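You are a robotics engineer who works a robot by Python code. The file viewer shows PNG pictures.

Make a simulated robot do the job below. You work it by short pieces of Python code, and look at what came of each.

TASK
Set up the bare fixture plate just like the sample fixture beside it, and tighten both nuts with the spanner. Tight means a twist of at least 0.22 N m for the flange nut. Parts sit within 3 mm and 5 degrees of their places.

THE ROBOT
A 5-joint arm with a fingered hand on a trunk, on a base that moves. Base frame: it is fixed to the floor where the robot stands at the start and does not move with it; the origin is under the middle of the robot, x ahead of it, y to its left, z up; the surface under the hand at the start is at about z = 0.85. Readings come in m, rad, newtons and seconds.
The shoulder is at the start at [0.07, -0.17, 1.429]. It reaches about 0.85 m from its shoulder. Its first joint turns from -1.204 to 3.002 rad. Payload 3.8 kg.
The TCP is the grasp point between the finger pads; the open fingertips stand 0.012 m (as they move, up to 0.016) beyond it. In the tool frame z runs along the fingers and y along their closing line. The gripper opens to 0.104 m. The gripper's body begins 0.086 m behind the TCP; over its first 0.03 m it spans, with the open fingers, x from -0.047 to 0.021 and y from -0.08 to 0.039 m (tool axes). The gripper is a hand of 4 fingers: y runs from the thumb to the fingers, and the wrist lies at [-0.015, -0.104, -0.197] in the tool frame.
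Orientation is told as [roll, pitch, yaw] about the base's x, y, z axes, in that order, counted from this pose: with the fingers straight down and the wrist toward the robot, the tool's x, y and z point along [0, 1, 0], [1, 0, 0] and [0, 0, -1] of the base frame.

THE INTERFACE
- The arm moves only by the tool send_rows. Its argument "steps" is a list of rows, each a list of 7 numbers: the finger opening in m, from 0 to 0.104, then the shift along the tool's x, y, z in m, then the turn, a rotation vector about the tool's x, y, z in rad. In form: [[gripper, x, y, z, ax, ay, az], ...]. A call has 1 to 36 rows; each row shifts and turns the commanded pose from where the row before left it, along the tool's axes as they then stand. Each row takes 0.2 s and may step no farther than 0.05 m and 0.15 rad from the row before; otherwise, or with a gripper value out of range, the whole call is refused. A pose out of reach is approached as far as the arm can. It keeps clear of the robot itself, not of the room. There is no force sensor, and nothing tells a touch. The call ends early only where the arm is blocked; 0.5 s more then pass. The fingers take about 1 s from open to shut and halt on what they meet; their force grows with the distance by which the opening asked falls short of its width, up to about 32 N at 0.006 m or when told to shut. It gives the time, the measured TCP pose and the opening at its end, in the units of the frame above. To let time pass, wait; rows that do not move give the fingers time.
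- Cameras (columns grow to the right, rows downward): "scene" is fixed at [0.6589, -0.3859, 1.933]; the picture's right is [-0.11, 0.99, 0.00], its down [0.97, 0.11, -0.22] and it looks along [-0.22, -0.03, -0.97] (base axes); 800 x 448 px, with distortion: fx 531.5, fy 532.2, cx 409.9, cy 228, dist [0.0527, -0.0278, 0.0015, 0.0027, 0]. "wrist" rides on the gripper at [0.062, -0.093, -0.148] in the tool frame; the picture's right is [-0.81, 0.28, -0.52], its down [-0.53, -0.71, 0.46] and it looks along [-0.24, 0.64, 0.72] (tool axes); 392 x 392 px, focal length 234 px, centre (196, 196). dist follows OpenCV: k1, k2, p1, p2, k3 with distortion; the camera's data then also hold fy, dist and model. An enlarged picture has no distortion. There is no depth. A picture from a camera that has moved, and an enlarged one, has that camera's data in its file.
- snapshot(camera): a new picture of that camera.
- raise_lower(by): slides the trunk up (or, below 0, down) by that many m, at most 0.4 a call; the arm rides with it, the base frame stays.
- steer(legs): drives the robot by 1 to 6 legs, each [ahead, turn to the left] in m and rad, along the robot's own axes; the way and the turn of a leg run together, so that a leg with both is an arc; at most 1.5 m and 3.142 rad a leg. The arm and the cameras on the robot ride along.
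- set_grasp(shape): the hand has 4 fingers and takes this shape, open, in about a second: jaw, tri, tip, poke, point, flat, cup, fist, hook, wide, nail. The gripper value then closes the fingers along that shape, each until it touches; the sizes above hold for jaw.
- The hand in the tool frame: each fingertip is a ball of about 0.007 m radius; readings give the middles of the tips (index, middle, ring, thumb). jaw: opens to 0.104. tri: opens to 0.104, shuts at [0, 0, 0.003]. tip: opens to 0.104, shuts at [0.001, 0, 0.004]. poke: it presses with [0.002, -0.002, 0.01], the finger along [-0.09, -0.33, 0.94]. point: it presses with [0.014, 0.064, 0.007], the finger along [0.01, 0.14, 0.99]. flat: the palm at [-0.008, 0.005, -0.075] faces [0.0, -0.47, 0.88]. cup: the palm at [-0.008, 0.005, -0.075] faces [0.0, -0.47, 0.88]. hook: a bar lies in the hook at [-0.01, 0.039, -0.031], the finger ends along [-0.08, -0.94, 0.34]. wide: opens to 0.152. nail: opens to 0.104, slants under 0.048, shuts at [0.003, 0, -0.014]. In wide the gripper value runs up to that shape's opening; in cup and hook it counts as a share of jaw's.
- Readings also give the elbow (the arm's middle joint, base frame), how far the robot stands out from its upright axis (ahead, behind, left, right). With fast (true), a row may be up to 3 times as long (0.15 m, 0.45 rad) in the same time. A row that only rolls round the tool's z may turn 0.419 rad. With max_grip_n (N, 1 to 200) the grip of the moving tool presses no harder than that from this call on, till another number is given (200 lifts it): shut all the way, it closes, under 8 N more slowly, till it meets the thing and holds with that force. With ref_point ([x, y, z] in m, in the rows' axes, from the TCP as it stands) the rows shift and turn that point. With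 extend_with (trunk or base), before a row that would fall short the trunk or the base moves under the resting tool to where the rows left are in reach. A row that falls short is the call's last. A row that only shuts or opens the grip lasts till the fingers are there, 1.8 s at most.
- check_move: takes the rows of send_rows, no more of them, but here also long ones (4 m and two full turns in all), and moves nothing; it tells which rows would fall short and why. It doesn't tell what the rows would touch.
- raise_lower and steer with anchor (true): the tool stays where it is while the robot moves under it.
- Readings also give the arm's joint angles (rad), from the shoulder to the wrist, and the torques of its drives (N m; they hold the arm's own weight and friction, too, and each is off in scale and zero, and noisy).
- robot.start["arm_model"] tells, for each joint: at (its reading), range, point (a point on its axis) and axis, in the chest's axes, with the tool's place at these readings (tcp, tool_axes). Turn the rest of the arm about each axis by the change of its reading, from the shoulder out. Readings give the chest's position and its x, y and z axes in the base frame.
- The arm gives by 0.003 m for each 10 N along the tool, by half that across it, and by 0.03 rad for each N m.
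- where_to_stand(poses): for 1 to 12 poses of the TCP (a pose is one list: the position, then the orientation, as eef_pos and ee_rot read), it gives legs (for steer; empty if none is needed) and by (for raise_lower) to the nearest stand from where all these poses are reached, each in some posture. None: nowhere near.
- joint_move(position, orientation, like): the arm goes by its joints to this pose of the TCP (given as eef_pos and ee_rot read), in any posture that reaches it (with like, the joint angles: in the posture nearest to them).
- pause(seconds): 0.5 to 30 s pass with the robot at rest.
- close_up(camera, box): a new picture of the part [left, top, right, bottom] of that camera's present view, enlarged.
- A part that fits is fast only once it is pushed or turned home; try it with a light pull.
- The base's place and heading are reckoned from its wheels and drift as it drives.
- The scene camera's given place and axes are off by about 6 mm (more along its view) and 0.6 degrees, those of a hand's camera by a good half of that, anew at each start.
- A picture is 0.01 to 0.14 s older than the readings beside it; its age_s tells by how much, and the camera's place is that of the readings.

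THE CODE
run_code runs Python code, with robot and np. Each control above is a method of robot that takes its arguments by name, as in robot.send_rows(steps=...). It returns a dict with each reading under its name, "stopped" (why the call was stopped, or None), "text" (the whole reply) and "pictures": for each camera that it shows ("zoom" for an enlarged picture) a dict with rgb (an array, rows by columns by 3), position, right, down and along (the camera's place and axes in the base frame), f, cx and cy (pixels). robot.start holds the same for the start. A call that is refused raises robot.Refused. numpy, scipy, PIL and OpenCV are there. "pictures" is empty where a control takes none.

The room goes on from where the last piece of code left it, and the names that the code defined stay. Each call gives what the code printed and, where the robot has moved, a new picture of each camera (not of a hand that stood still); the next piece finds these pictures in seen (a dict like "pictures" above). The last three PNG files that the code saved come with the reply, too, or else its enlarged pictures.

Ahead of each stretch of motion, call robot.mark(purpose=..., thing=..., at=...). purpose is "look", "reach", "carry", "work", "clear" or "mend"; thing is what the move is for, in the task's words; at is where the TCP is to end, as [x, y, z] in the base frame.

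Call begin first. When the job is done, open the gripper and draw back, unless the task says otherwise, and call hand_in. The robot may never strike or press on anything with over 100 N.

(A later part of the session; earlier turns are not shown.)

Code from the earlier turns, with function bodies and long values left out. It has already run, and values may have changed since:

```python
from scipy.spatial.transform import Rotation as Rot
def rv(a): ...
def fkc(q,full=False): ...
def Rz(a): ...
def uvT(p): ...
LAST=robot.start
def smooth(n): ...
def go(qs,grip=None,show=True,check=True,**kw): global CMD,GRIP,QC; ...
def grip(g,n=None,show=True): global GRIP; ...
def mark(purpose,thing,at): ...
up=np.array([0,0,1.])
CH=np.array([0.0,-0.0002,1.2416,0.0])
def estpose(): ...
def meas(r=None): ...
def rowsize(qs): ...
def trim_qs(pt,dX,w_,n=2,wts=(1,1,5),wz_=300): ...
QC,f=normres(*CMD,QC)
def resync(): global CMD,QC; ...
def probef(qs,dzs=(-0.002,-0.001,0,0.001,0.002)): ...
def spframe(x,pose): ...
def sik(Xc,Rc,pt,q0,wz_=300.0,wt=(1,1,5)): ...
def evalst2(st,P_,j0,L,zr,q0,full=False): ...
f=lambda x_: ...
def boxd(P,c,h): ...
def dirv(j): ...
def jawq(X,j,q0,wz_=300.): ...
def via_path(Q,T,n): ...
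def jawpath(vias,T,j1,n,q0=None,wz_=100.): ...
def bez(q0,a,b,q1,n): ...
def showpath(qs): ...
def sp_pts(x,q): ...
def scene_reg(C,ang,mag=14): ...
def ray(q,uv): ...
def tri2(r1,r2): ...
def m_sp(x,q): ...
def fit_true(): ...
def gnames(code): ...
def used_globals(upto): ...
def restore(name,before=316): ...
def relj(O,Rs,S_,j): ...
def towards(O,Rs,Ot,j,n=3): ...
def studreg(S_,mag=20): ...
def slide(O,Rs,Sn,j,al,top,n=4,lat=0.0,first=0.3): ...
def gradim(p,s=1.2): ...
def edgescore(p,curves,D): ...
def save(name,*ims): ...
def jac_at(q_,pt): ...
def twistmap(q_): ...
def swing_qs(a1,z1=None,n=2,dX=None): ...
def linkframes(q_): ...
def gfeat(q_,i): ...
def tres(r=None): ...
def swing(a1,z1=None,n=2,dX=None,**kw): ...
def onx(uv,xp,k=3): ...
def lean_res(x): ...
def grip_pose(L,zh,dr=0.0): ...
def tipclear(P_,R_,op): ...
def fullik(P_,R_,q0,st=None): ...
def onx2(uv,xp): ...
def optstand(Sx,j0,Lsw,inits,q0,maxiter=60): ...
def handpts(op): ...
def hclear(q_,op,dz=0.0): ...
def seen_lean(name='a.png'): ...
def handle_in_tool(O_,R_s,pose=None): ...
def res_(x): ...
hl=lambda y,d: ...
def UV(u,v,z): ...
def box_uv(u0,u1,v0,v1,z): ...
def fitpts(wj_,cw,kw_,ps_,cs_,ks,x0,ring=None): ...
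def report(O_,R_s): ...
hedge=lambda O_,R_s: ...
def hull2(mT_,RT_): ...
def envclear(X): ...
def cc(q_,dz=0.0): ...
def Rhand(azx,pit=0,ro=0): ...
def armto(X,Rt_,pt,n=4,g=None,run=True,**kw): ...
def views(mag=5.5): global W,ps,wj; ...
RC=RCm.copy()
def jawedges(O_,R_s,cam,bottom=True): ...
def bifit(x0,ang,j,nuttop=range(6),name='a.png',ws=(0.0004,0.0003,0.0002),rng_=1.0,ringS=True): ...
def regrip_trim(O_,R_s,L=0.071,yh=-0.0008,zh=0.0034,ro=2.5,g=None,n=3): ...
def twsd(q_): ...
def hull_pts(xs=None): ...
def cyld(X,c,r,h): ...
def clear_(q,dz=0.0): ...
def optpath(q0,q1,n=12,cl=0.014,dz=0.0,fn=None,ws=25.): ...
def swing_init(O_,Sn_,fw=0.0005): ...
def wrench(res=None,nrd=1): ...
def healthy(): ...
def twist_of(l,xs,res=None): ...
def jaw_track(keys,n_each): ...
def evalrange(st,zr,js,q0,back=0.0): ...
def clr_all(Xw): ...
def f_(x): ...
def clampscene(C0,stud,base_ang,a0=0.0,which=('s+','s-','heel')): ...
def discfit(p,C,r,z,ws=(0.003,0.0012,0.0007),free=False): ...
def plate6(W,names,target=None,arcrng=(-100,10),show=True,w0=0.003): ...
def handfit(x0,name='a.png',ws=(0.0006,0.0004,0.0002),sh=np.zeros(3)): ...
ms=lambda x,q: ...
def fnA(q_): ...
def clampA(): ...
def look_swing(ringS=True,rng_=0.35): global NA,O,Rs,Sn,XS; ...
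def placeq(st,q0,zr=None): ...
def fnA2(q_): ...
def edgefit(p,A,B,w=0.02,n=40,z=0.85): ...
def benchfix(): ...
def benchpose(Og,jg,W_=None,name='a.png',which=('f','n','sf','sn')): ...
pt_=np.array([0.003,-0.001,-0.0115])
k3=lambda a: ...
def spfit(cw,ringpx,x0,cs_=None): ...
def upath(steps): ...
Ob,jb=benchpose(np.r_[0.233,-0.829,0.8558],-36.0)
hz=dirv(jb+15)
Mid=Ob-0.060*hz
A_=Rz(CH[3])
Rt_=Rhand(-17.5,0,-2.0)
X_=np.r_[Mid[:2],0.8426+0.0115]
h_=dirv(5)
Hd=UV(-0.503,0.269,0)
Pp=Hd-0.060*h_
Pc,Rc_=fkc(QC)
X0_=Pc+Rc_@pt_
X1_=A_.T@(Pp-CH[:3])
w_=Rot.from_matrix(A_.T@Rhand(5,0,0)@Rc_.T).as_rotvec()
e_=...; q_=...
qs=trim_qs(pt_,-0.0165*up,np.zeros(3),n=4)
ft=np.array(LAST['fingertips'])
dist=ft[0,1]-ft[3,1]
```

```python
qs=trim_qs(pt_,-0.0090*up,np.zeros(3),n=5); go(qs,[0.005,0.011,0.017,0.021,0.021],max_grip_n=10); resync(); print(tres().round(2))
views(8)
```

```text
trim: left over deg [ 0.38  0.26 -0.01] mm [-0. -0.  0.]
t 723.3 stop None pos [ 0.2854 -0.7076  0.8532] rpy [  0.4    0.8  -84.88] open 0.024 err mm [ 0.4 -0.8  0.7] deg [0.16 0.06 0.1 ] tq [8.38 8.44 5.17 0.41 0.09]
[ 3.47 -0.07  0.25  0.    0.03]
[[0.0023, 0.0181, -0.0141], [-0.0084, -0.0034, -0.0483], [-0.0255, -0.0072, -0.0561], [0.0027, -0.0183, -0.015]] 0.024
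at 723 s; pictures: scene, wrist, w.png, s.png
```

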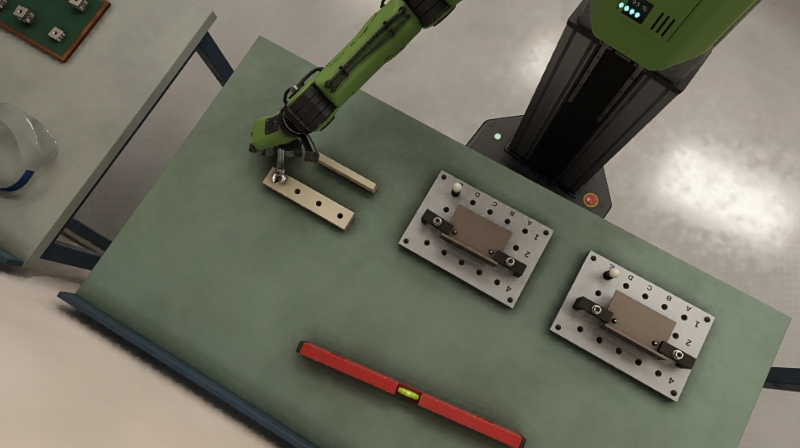

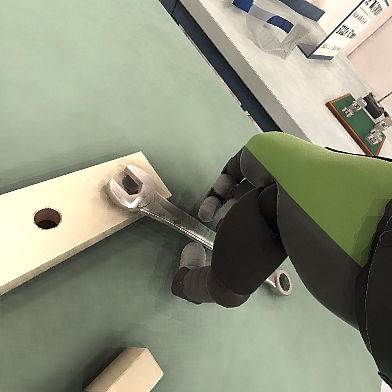

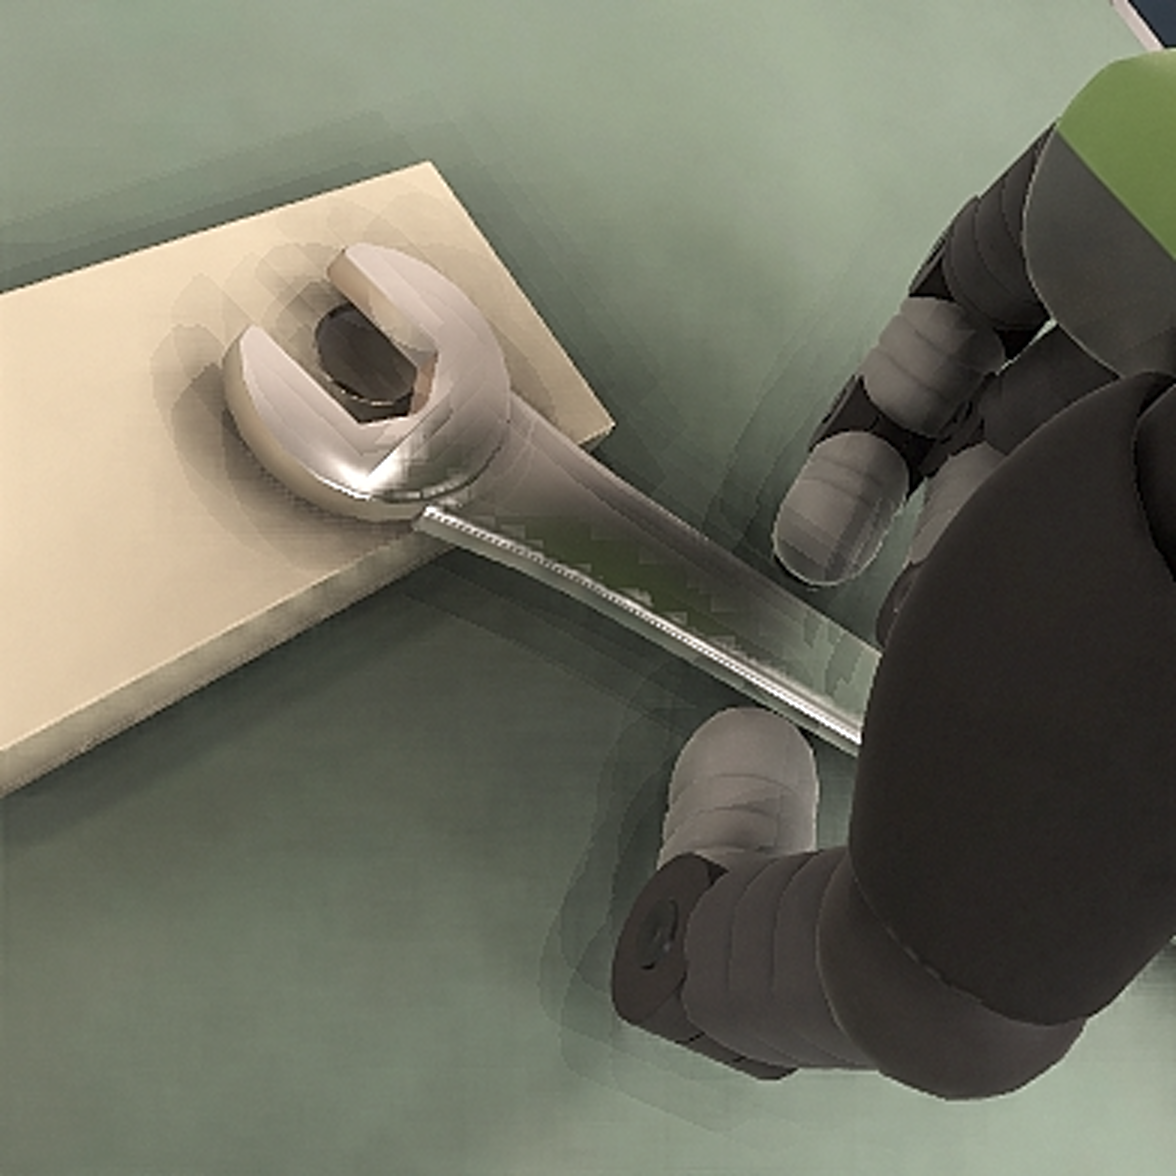

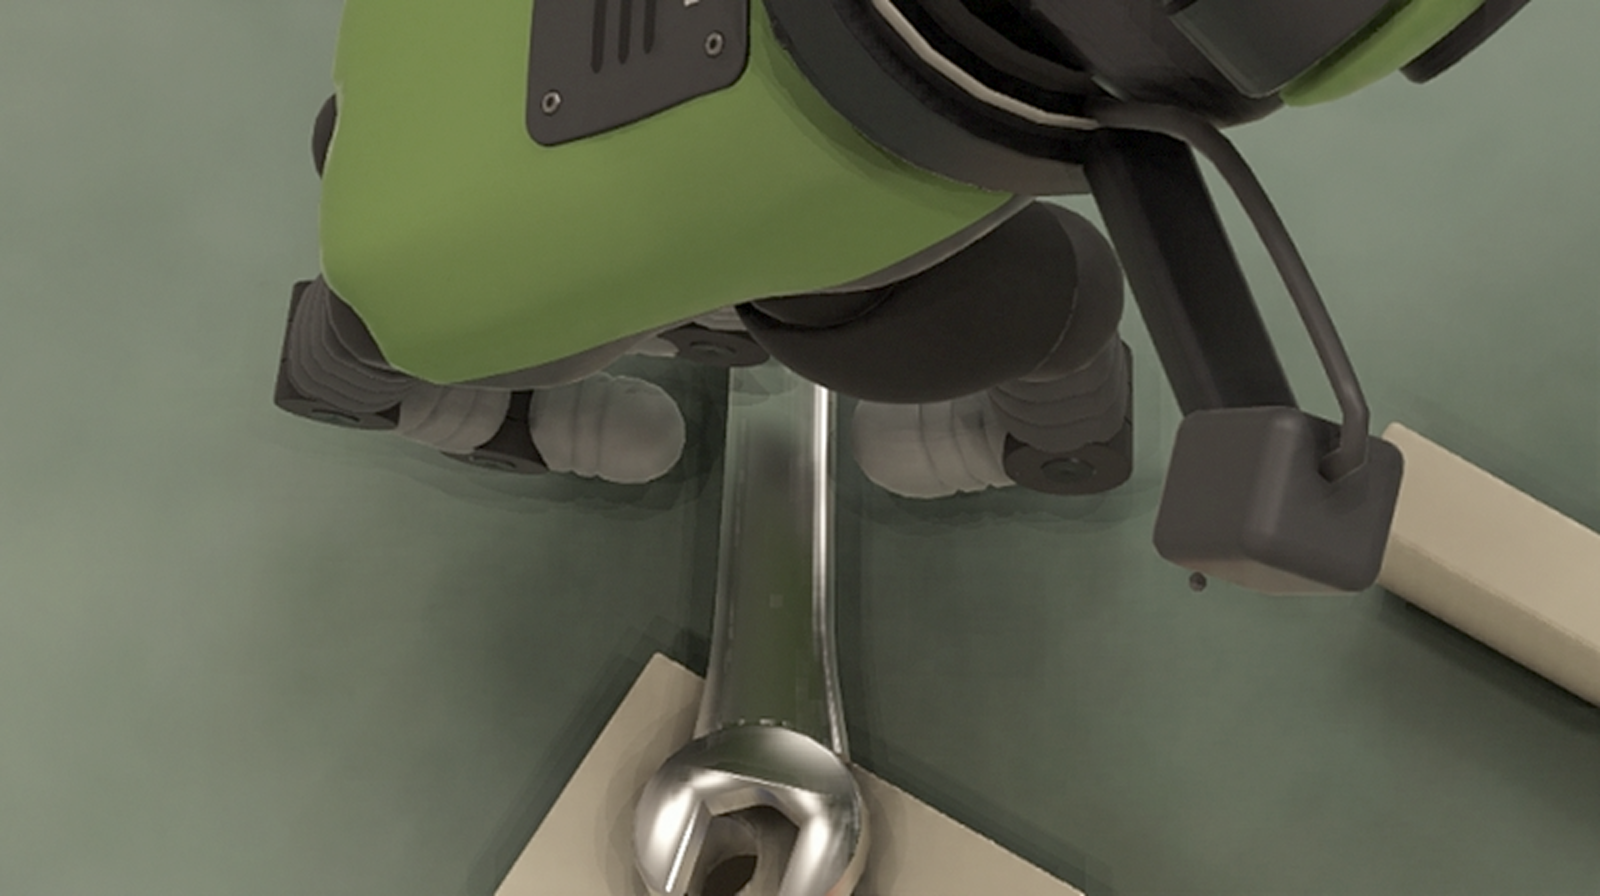

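```python
xq,Oq,Rq=spfit([(349,247),(437,353),(358,422),(256,327)],np.array([284.0,283.5]),np.r_[0.063,-0.002,-0.023,np.radians([-3,7,0])])
def handle_pts(Oq,Rq):
    P_,R_=estpose(); hd=Rq@np.r_[-RC[:2],0]/np.linalg.norm(RC[:2]); wd=np.cross(Rq[:,2],hd)
    mid=Oq-0.0027*Rq[:,2]; m_t=R_.T@(mid-P_); h_t=R_.T@hd; s_=(0.003-m_t[0])/h_t[0]; c_=mid+s_*hd
    for e_ in (-0.0047,0,0.0047): print('handle pt tool',(R_.T@(c_+e_*wd-P_)*1e3).round(1),'z',(c_+e_*wd)[2].round(4))
    return c_
c_=handle_pts(Oq,Rq)
xh=handfit(xq); Oq,Rq=spframe(xh,estpose()); c_=handle_pts(Oq,Rq); print(Oq,Oq+Rq@RC)
```

```text
[-0.4  1.6  1.1 -1.2 -0.7  1.1  0.  -1.4 -0.  -0.1]
in tool [ 62.9  -3.8 -23. ] [-4.8  6.3 -2.2] jaw [ 0.3471 -0.6977  0.8758] ring [ 0.1979 -0.7173  0.86  ] handle az 7.5 pitch 6.7 face tilt 7.9
handle pt tool [  3.2   3.7 -14.1] z 0.8665
handle pt tool [  3.   -1.  -13.7] z 0.8661
handle pt tool [  2.8  -5.6 -13.3] z 0.8658
in tool [ 62.6  -4.9 -24.7] [-2.3  6.8 -3.2]
handle (y,z) at index [ -1.7 -15.9] thumb [ -1.1 -14.8] middle [ -0.6 -13.7] jaw x 62.9 roll -2.2
handle pt tool [  3.2   3.4 -15.2] z 0.8675
handle pt tool [  3.   -1.3 -14.9] z 0.8673
handle pt tool [  2.8  -6.  -14.7] z 0.8672
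[ 0.3466 -0.6967  0.8775] [ 0.1979 -0.7185  0.8605]
at 723 s; pictures: a.png
```

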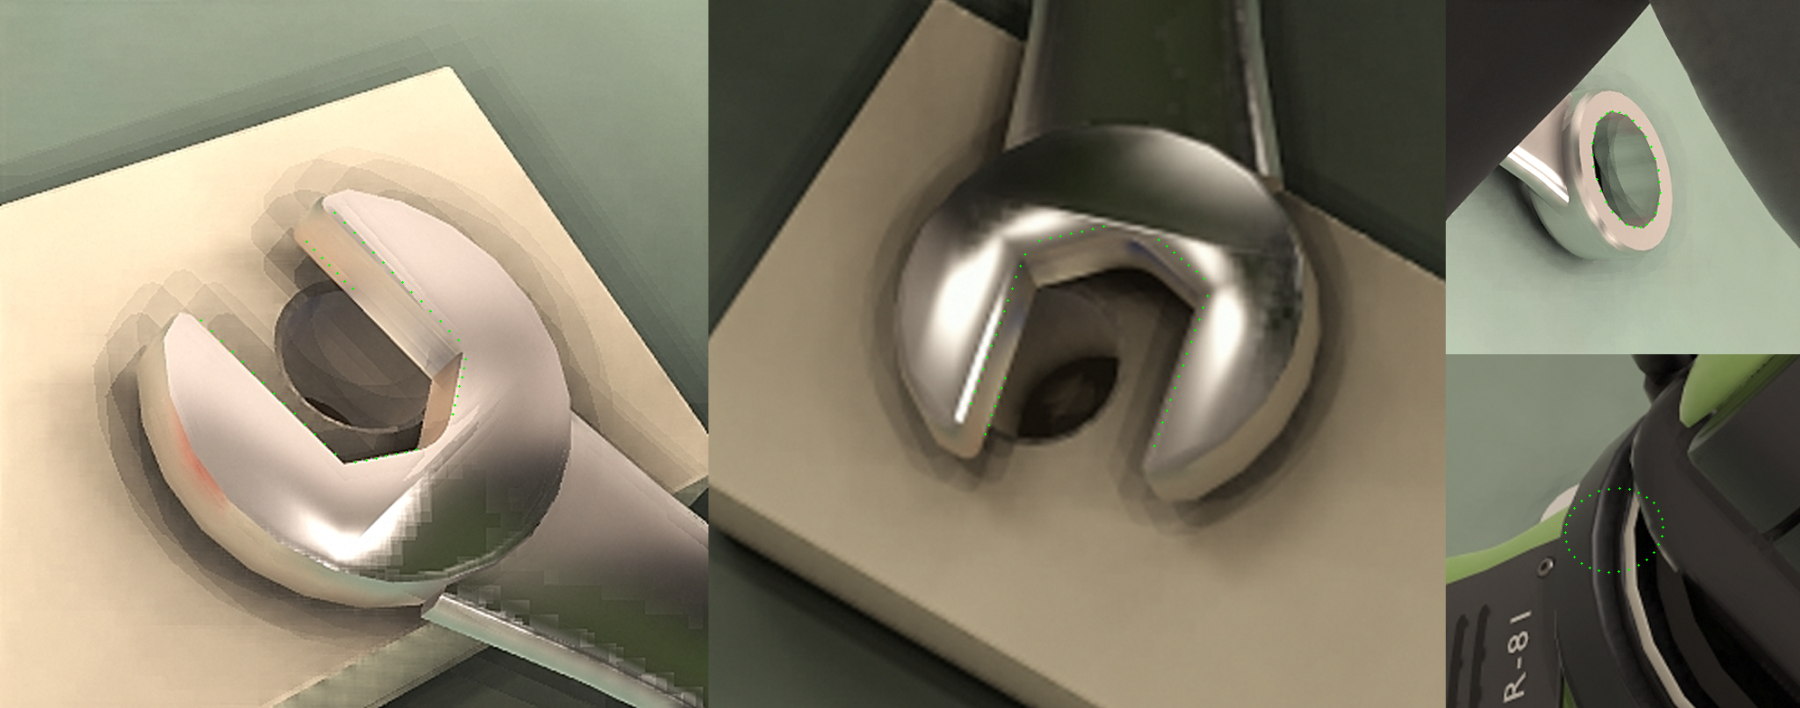

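```python
qs=trim_qs(pt_,-0.0028*up,np.zeros(3),n=2); go(qs); resync()
grip(0.0,n=8); resync()
qs=trim_qs(pt_,[0,0,0.009],np.zeros(3),n=3); go(qs+[qs[-1]],max_grip_n=14); resync(); print(tres().round(2))
views(8)
```

```text
trim: left over deg [ 0.12  0.08 -0.  ] mm [-0. -0.  0.]
t 724.0 stop None pos [ 0.2837 -0.707   0.8487] rpy [  0.34   0.8  -84.71] open 0.0226 err mm [-1.  -0.6 -0.5] deg [0.01 0.19 0.27] tq [7.74 8.12 4.93 0.48 0.09]
t 725.5 stop None pos [ 0.2835 -0.7068  0.8484] rpy [  0.34   0.8  -84.71] open 0.0036 err mm [-1.2 -0.5 -0.8] deg [0.01 0.18 0.28] tq [8.73 8.76 5.22 0.47 0.08]
   tips [[0.005, 0.0036, -0.0166], [-0.0087, -0.0043, -0.0547], [-0.0251, -0.0078, -0.0622], [0.004, -0.008, -0.0174]]
trim: left over deg [-0.38 -0.26  0.01] mm [ 0.  0. -0.]
t 726.8 stop None pos [ 0.2841 -0.7075  0.858 ] rpy [  0.23   0.46 -85.  ] open 0.0001 err mm [-0.5 -0.3 -0. ] deg [0.07 0.04 0.  ] tq [8.22 8.88 5.03 0.5  0.05]
[ 3.35  0.33  0.12  0.09 -0.02]
[[0.0054, 0.0027, -0.015], [-0.0087, -0.0043, -0.0547], [-0.0251, -0.0078, -0.0622], [0.0018, -0.0064, -0.0166]] 0.0001
at 727 s; pictures: scene, wrist, w.png, s.png
```

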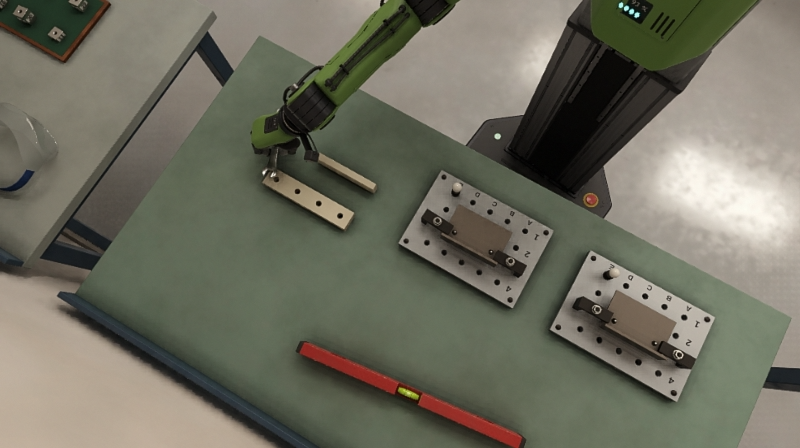

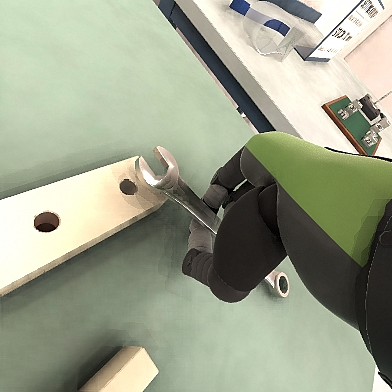

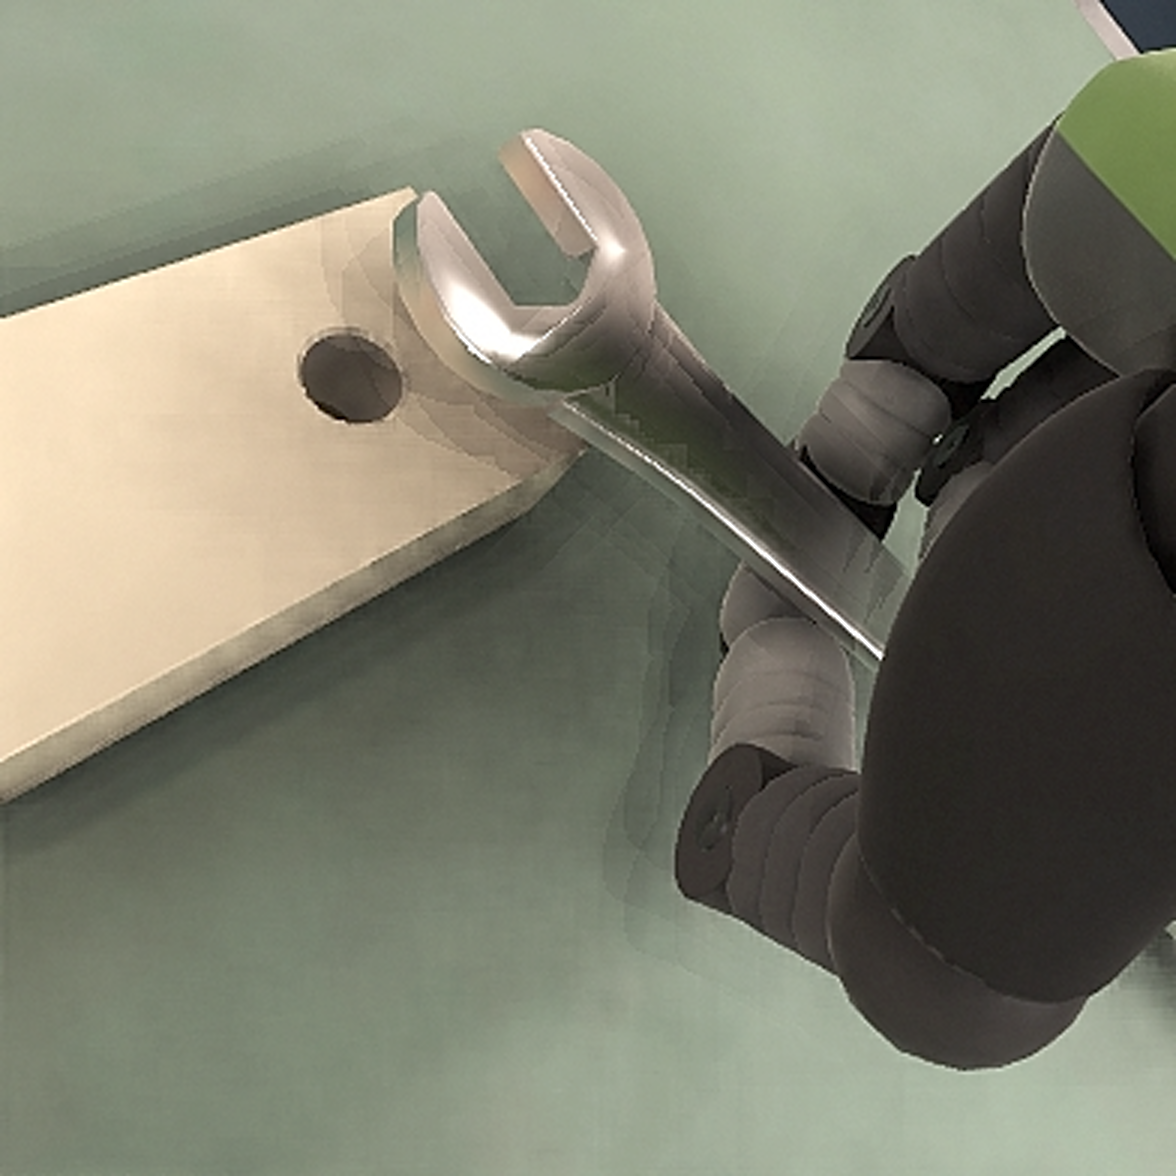

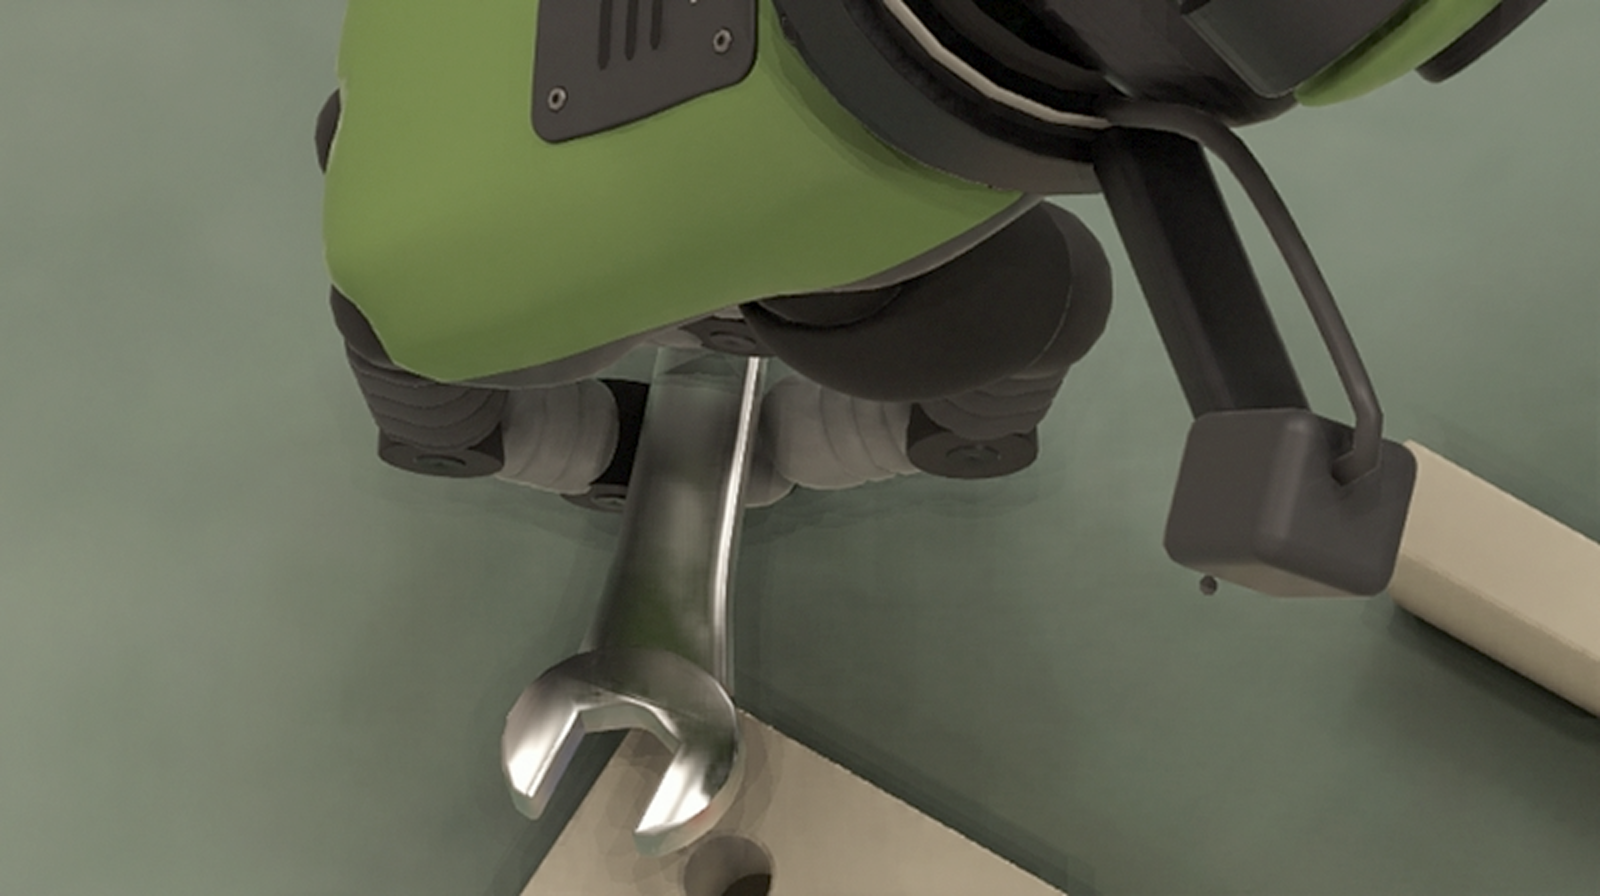

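```python
xq,Oq,Rq=spfit([(524,133),(597,243),(514,305),(434,194)],np.array([283.5,285.5]),np.r_[0.055,0.005,-0.04,np.radians([0,15,6])])
c_=handle_pts(Oq,Rq)
xh=handfit(xq); Oq,Rq=spframe(xh,estpose()); c_=handle_pts(Oq,Rq); print(Oq,uvT(Oq),Oq+Rq@RC,uvT(Oq+Rq@RC),'pinch uv',uvT(c_))
```

```text
[ 0.4  0.5  0.3  0.9 -0.5  0.4 -0.2 -1.5  0.1 -0.3]
in tool [ 55.4  10.6 -36.3] [-8.9 13.   3.5] jaw [ 0.3406 -0.7135  0.8942] ring [ 0.1932 -0.7194  0.8609] handle az 2.4 pitch 13.4 face tilt 15.7
handle pt tool [  2.6  13.4 -22. ] z 0.8796
handle pt tool [  3.    8.8 -21.3] z 0.879
handle pt tool [  3.4   4.1 -20.6] z 0.8783
in tool [ 55.4   8.3 -38.9] [-6.3 14.   2.2]
handle (y,z) at index [  7.5 -24.8] thumb [  7.2 -22.4] middle [  7. -20.] jaw x 56.0 roll -6.7
handle pt tool [  2.8  12.  -23.4] z 0.8811
handle pt tool [  3.    7.3 -22.9] z 0.8806
handle pt tool [  3.2   2.7 -22.5] z 0.8802
[ 0.3404 -0.7112  0.8967] [-0.5155  0.2672] [ 0.1936 -0.7199  0.8611] [-0.5822  0.1361] pinch uv [-0.5395  0.2207]
at 727 s; pictures: a.png
```

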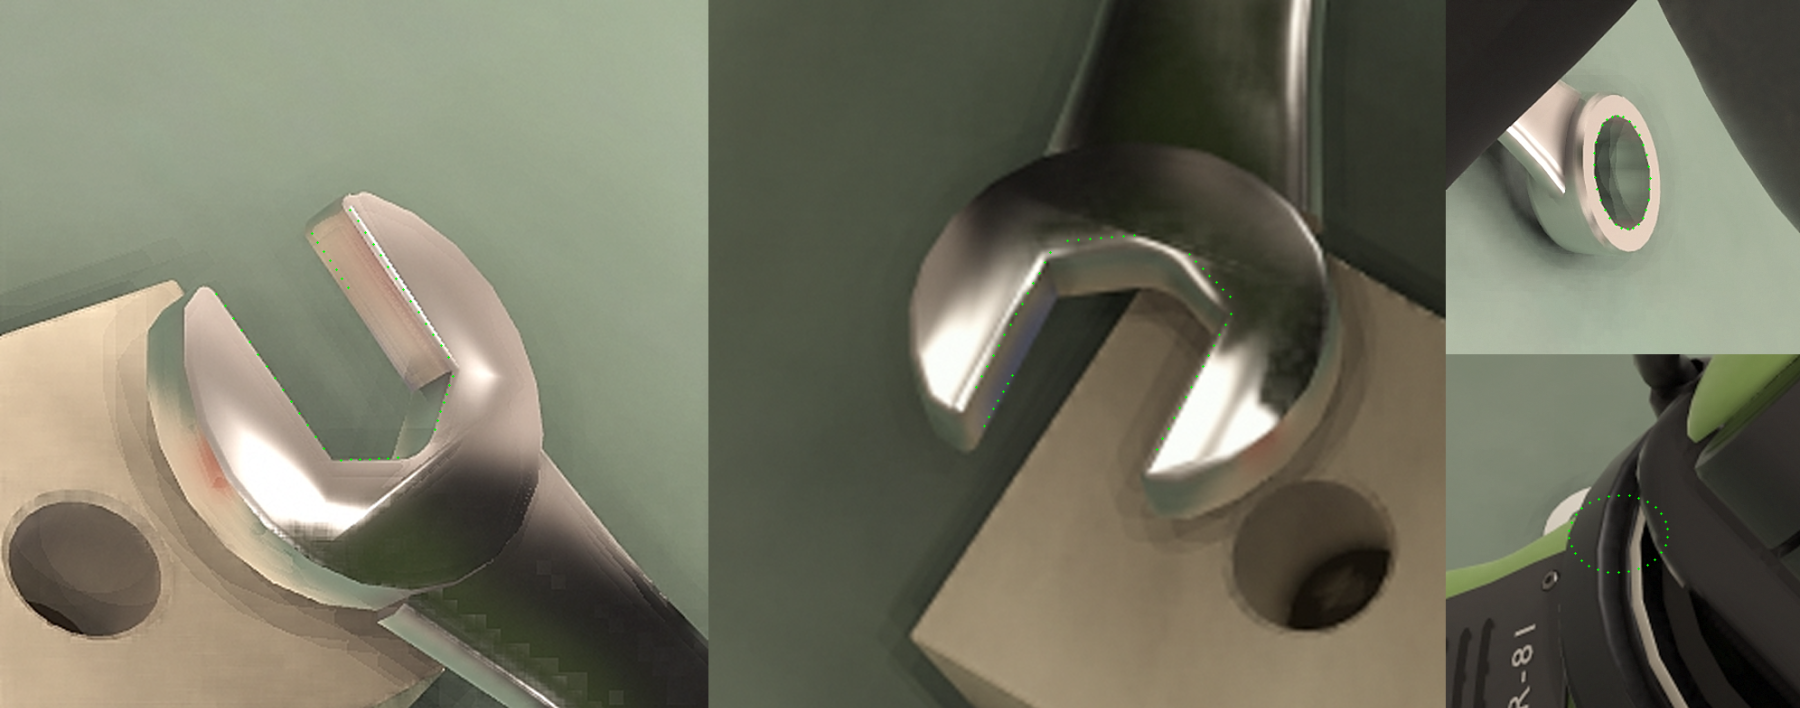

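```python
def tpath(steps,ro=None):
    """steps: (dx,dy,dz) mm; dx,dy along the level tool axes, dz up"""
    Pc,Rc_=fkc(QC); X0_=Pc+Rc_@pt_; ex_=Rc_[:,0]*[1,1,0]; ey_=Rc_[:,1]*[1,1,0]; q_=QC; out=[]
    for a,b,c in steps:
        q_,e_,d_=sik(X0_+(ex_*a+ey_*b+up*c)*1e-3,Rc_,pt_,q_); out.append(q_)
    print('left',e_.round(1),probef(out)); return out
qs=tpath([(0,-3,-1),(0,-7,-5),(0,-8,-10),(0,-8,-13.5),(0,-8,-14.3),(0,-6,-14.3),(0,-3,-14.3),(0,-1,-14.3),(0,-1,-12)])
go(qs,[0,0,0,0,0,0.008,0.016,0.024,0.024],max_grip_n=10); resync(); print(tres().round(2))
views(8)
```

```text
left [ 0.5  0.4 -0. ] ['-2:ok', '-1:ok', '0:ok', '1:ok', '2:ok']
t 729.1 stop None pos [ 0.2848 -0.706   0.8458] rpy [  0.63   0.92 -85.  ] open 0.0238 err mm [0.  0.3 0.2] deg [-0.03  0.   -0.02] tq [7.64 8.64 4.58 0.32 0.06]
[ 2.77  0.15 -0.33 -0.09 -0.  ]
[[0.0018, 0.019, -0.0133], [-0.0089, -0.0038, -0.0461], [-0.0255, -0.0067, -0.0549], [0.0018, -0.0201, -0.0149]] 0.0238
at 729 s; pictures: scene, wrist, w.png, s.png
```

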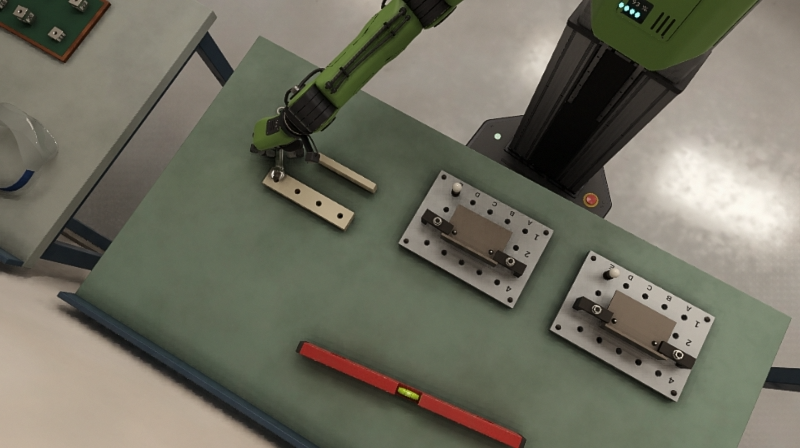

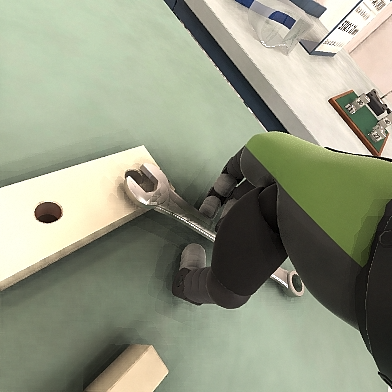

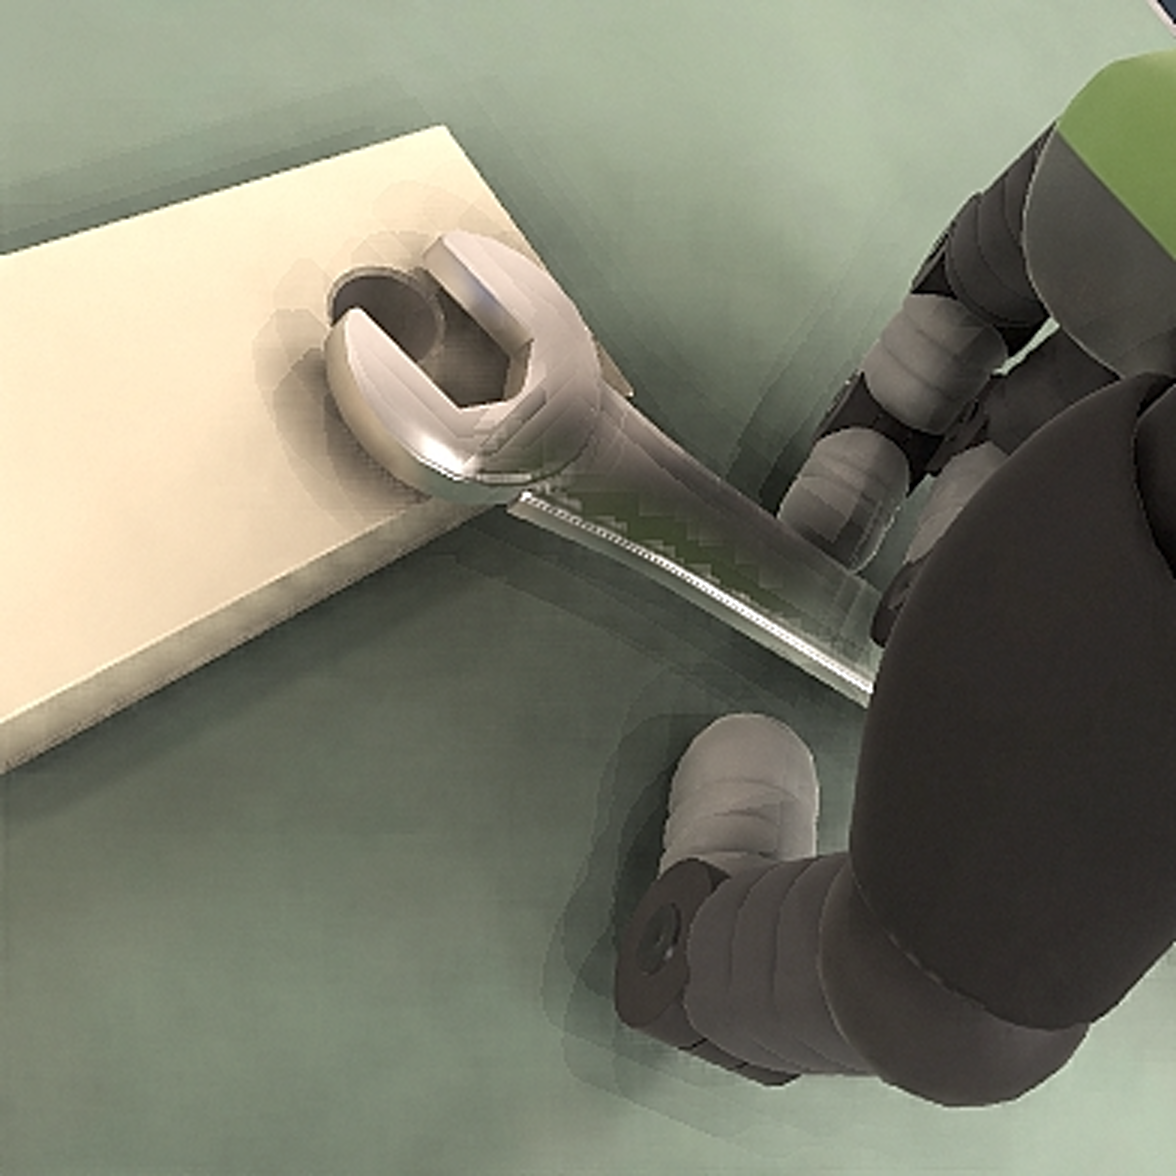

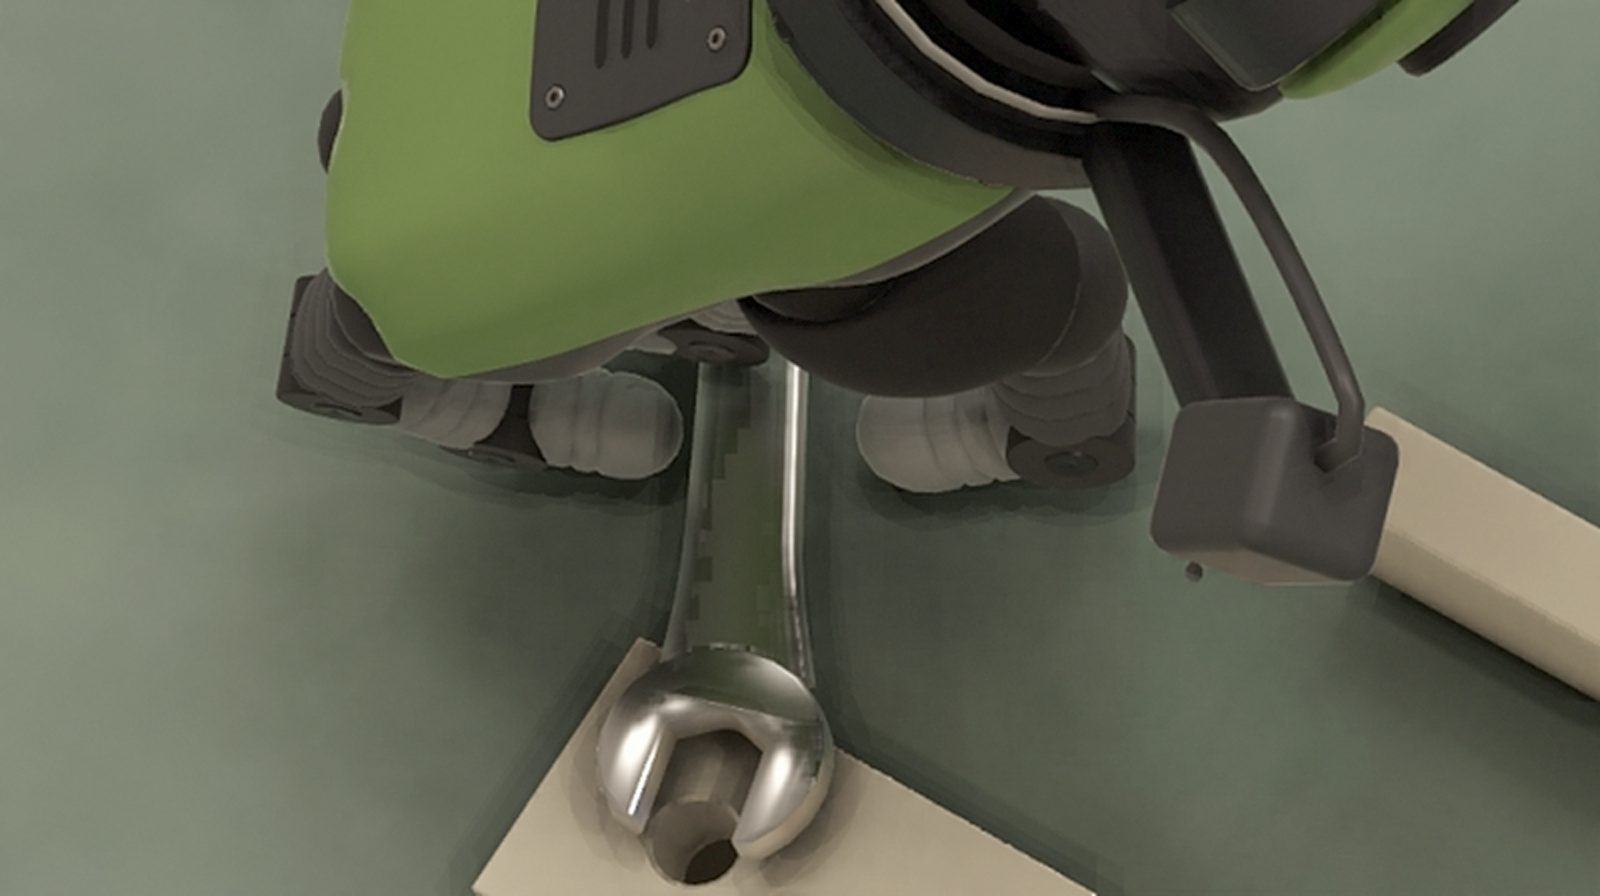

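```python
xq,Oq,Rq=spfit([(446,236),(532,342),(459,409),(361,311)],np.array([295.5,284.0]),np.r_[0.052,0.0,-0.031,np.radians([-3,7,0])])
xh=handfit(xq); Oq,Rq=spframe(xh,estpose()); c_=handle_pts(Oq,Rq); print(Oq,uvT(Oq),Oq+Rq@RC)
hd=Rq@np.r_[-RC[:2],0]/np.linalg.norm(RC[:2]); Mh=Oq-0.0027*Rq[:,2]-0.066*hd; print('handle at 66',Mh,'az',np.degrees(np.arctan2(hd[1],hd[0])))
```

```text
[-0.3  1.5  1.1 -1.1 -0.4  0.8 -0.3 -1.1 -0.1 -0. ]
in tool [ 55.2  -0.2 -29.3] [-2.7  6.7 -1.7] jaw [ 0.3395 -0.7013  0.8761] ring [ 0.1902 -0.7191  0.8587] handle az 6.8 pitch 7.3 face tilt 7.5
in tool [ 55.2   0.5 -28.3] [-0.3  5.7 -1.8]
handle (y,z) at index [  2.  -21.2] thumb [  2.3 -20.3] middle [  2.6 -19.3] jaw x 55.5 roll -0.2
handle pt tool [  3.2   6.9 -20.4] z 0.8666
handle pt tool [  3.    2.2 -20.4] z 0.8666
handle pt tool [  2.8  -2.5 -20.3] z 0.8666
[ 0.3396 -0.702   0.8752] [-0.5074  0.2627] [ 0.1901 -0.7198  0.8601]
handle at 66 [ 0.2747 -0.7097  0.8651] az 6.777086232734269
at 729 s; pictures: a.png
```

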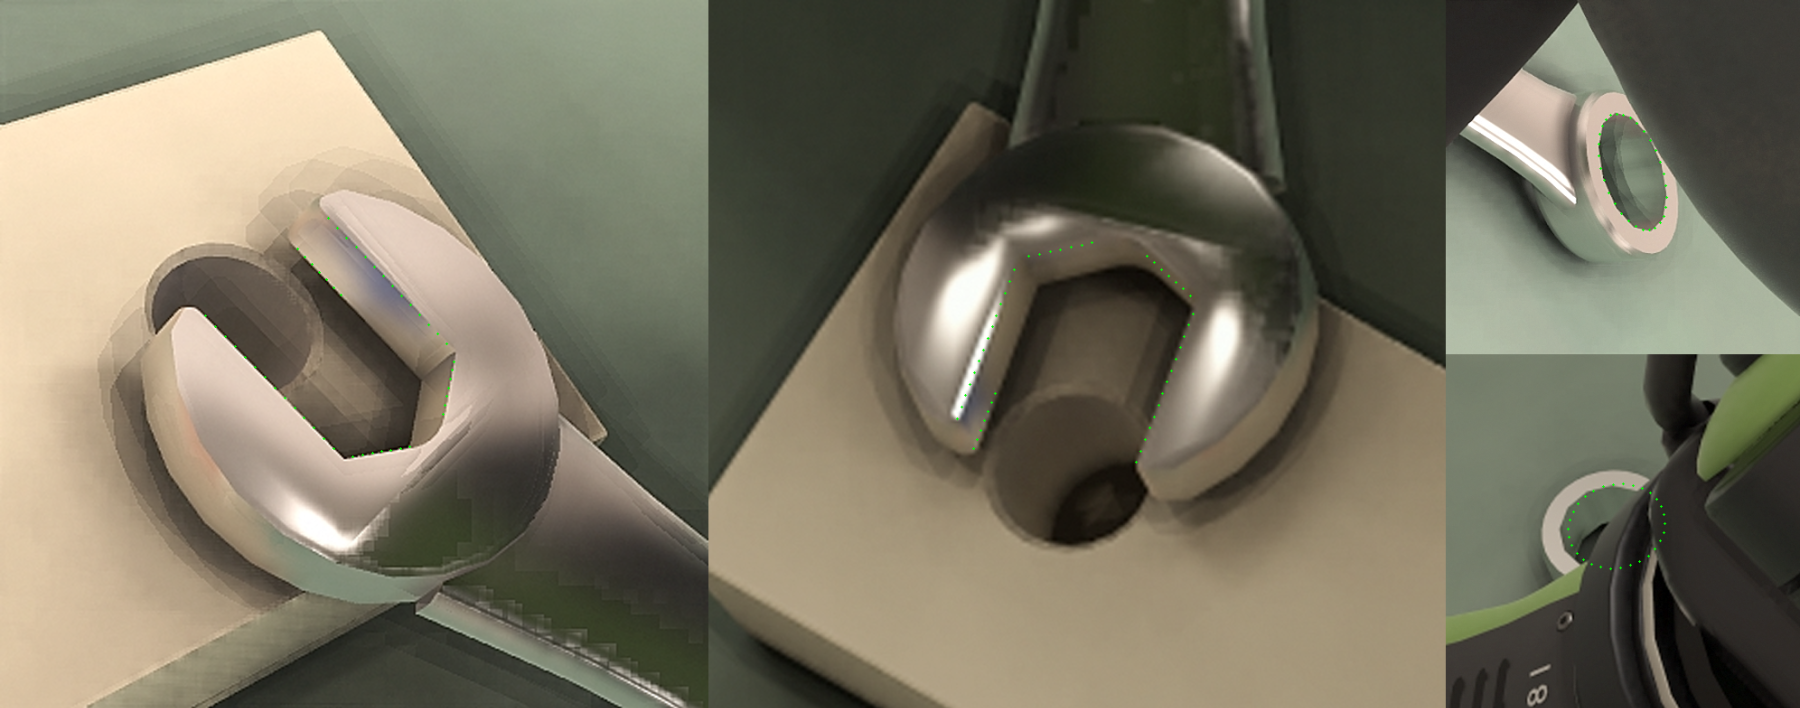

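```python
Mh[2]=0.8657; ptg=np.array([0.003,-0.0008,-0.0127]); P_,R_=estpose(); d_=Mh-(P_+R_@ptg); dl=np.array([d_@R_[:,0],d_@R_[:,1],d_[2]])*1e3; print(dl.round(1))
qs=tpath([(dl[0]*0.15,dl[1]*0.7,dl[2]*0.1),(dl[0]*0.5,dl[1],dl[2]*0.5),(dl[0]*0.85,dl[1],dl[2]*0.85),tuple(dl)]); go(qs); resync()
P_,R_=meas(); print('handle in tool',(R_.T@(Mh-P_)*1e3).round(1)); zt=(R_.T@(Mh-estpose()[0]))[2]; zm=(R_.T@(Mh-P_))[2]; print(zt,zm)
if -0.0137<0.5*(zt+zm)<-0.0115:
    grip(0.0,n=3); resync()
    qs=tpath([(0,0,4),(0,0,10),(0,0,15),(0,0,17)]); go(qs); resync()
views(8)
```

```text
[-13.2   3.5   6.7]
left [-1.2 -0.8  0. ] ['-2:ok', '-1:ok', '0:ok', '1:ok', '2:ok']
t 730.2 stop None pos [ 0.271  -0.7108  0.8519] rpy [  0.    -0.23 -85.05] open 0.0238 err mm [-0.9 -0.2 -1.3] deg [ 0.09 -0.16 -0.04] tq [8.04 9.36 5.03 0.33 0.03]
handle in tool [  3.9  -0.7 -13.8]
-0.012791865822735865 -0.013802961878571956
t 731.5 stop None pos [ 0.2714 -0.7109  0.8522] rpy [  0.    -0.23 -85.05] open 0.0098 err mm [-0.6 -0.5 -1.1] deg [ 0.09 -0.16 -0.04] tq [7.47 8.69 4.99 0.42 0.06]
   tips [[0.0025, 0.0107, -0.0129], [-0.0085, -0.0043, -0.0509], [-0.025, -0.0069, -0.0591], [0.0023, -0.0142, -0.0147]]
left [-0.8 -0.5  0. ] ['-2:ok', '-1:ok', '0:ok', '1:ok', '2:ok']
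t 732.6 stop None pos [ 0.2713 -0.712   0.8711] rpy [ -0.57  -0.97 -85.11] open 0.0091 err mm [-0.4 -1.1  1. ] deg [ 0.11 -0.09 -0.09] tq [7.6  9.3  4.99 0.38 0.07]
[[0.0025, 0.0107, -0.0129], [-0.0089, -0.0042, -0.0529], [-0.0253, -0.0063, -0.0608], [0.0023, -0.0142, -0.0147]] 0.0091
at 733 s; pictures: scene, wrist, w.png, s.png
```

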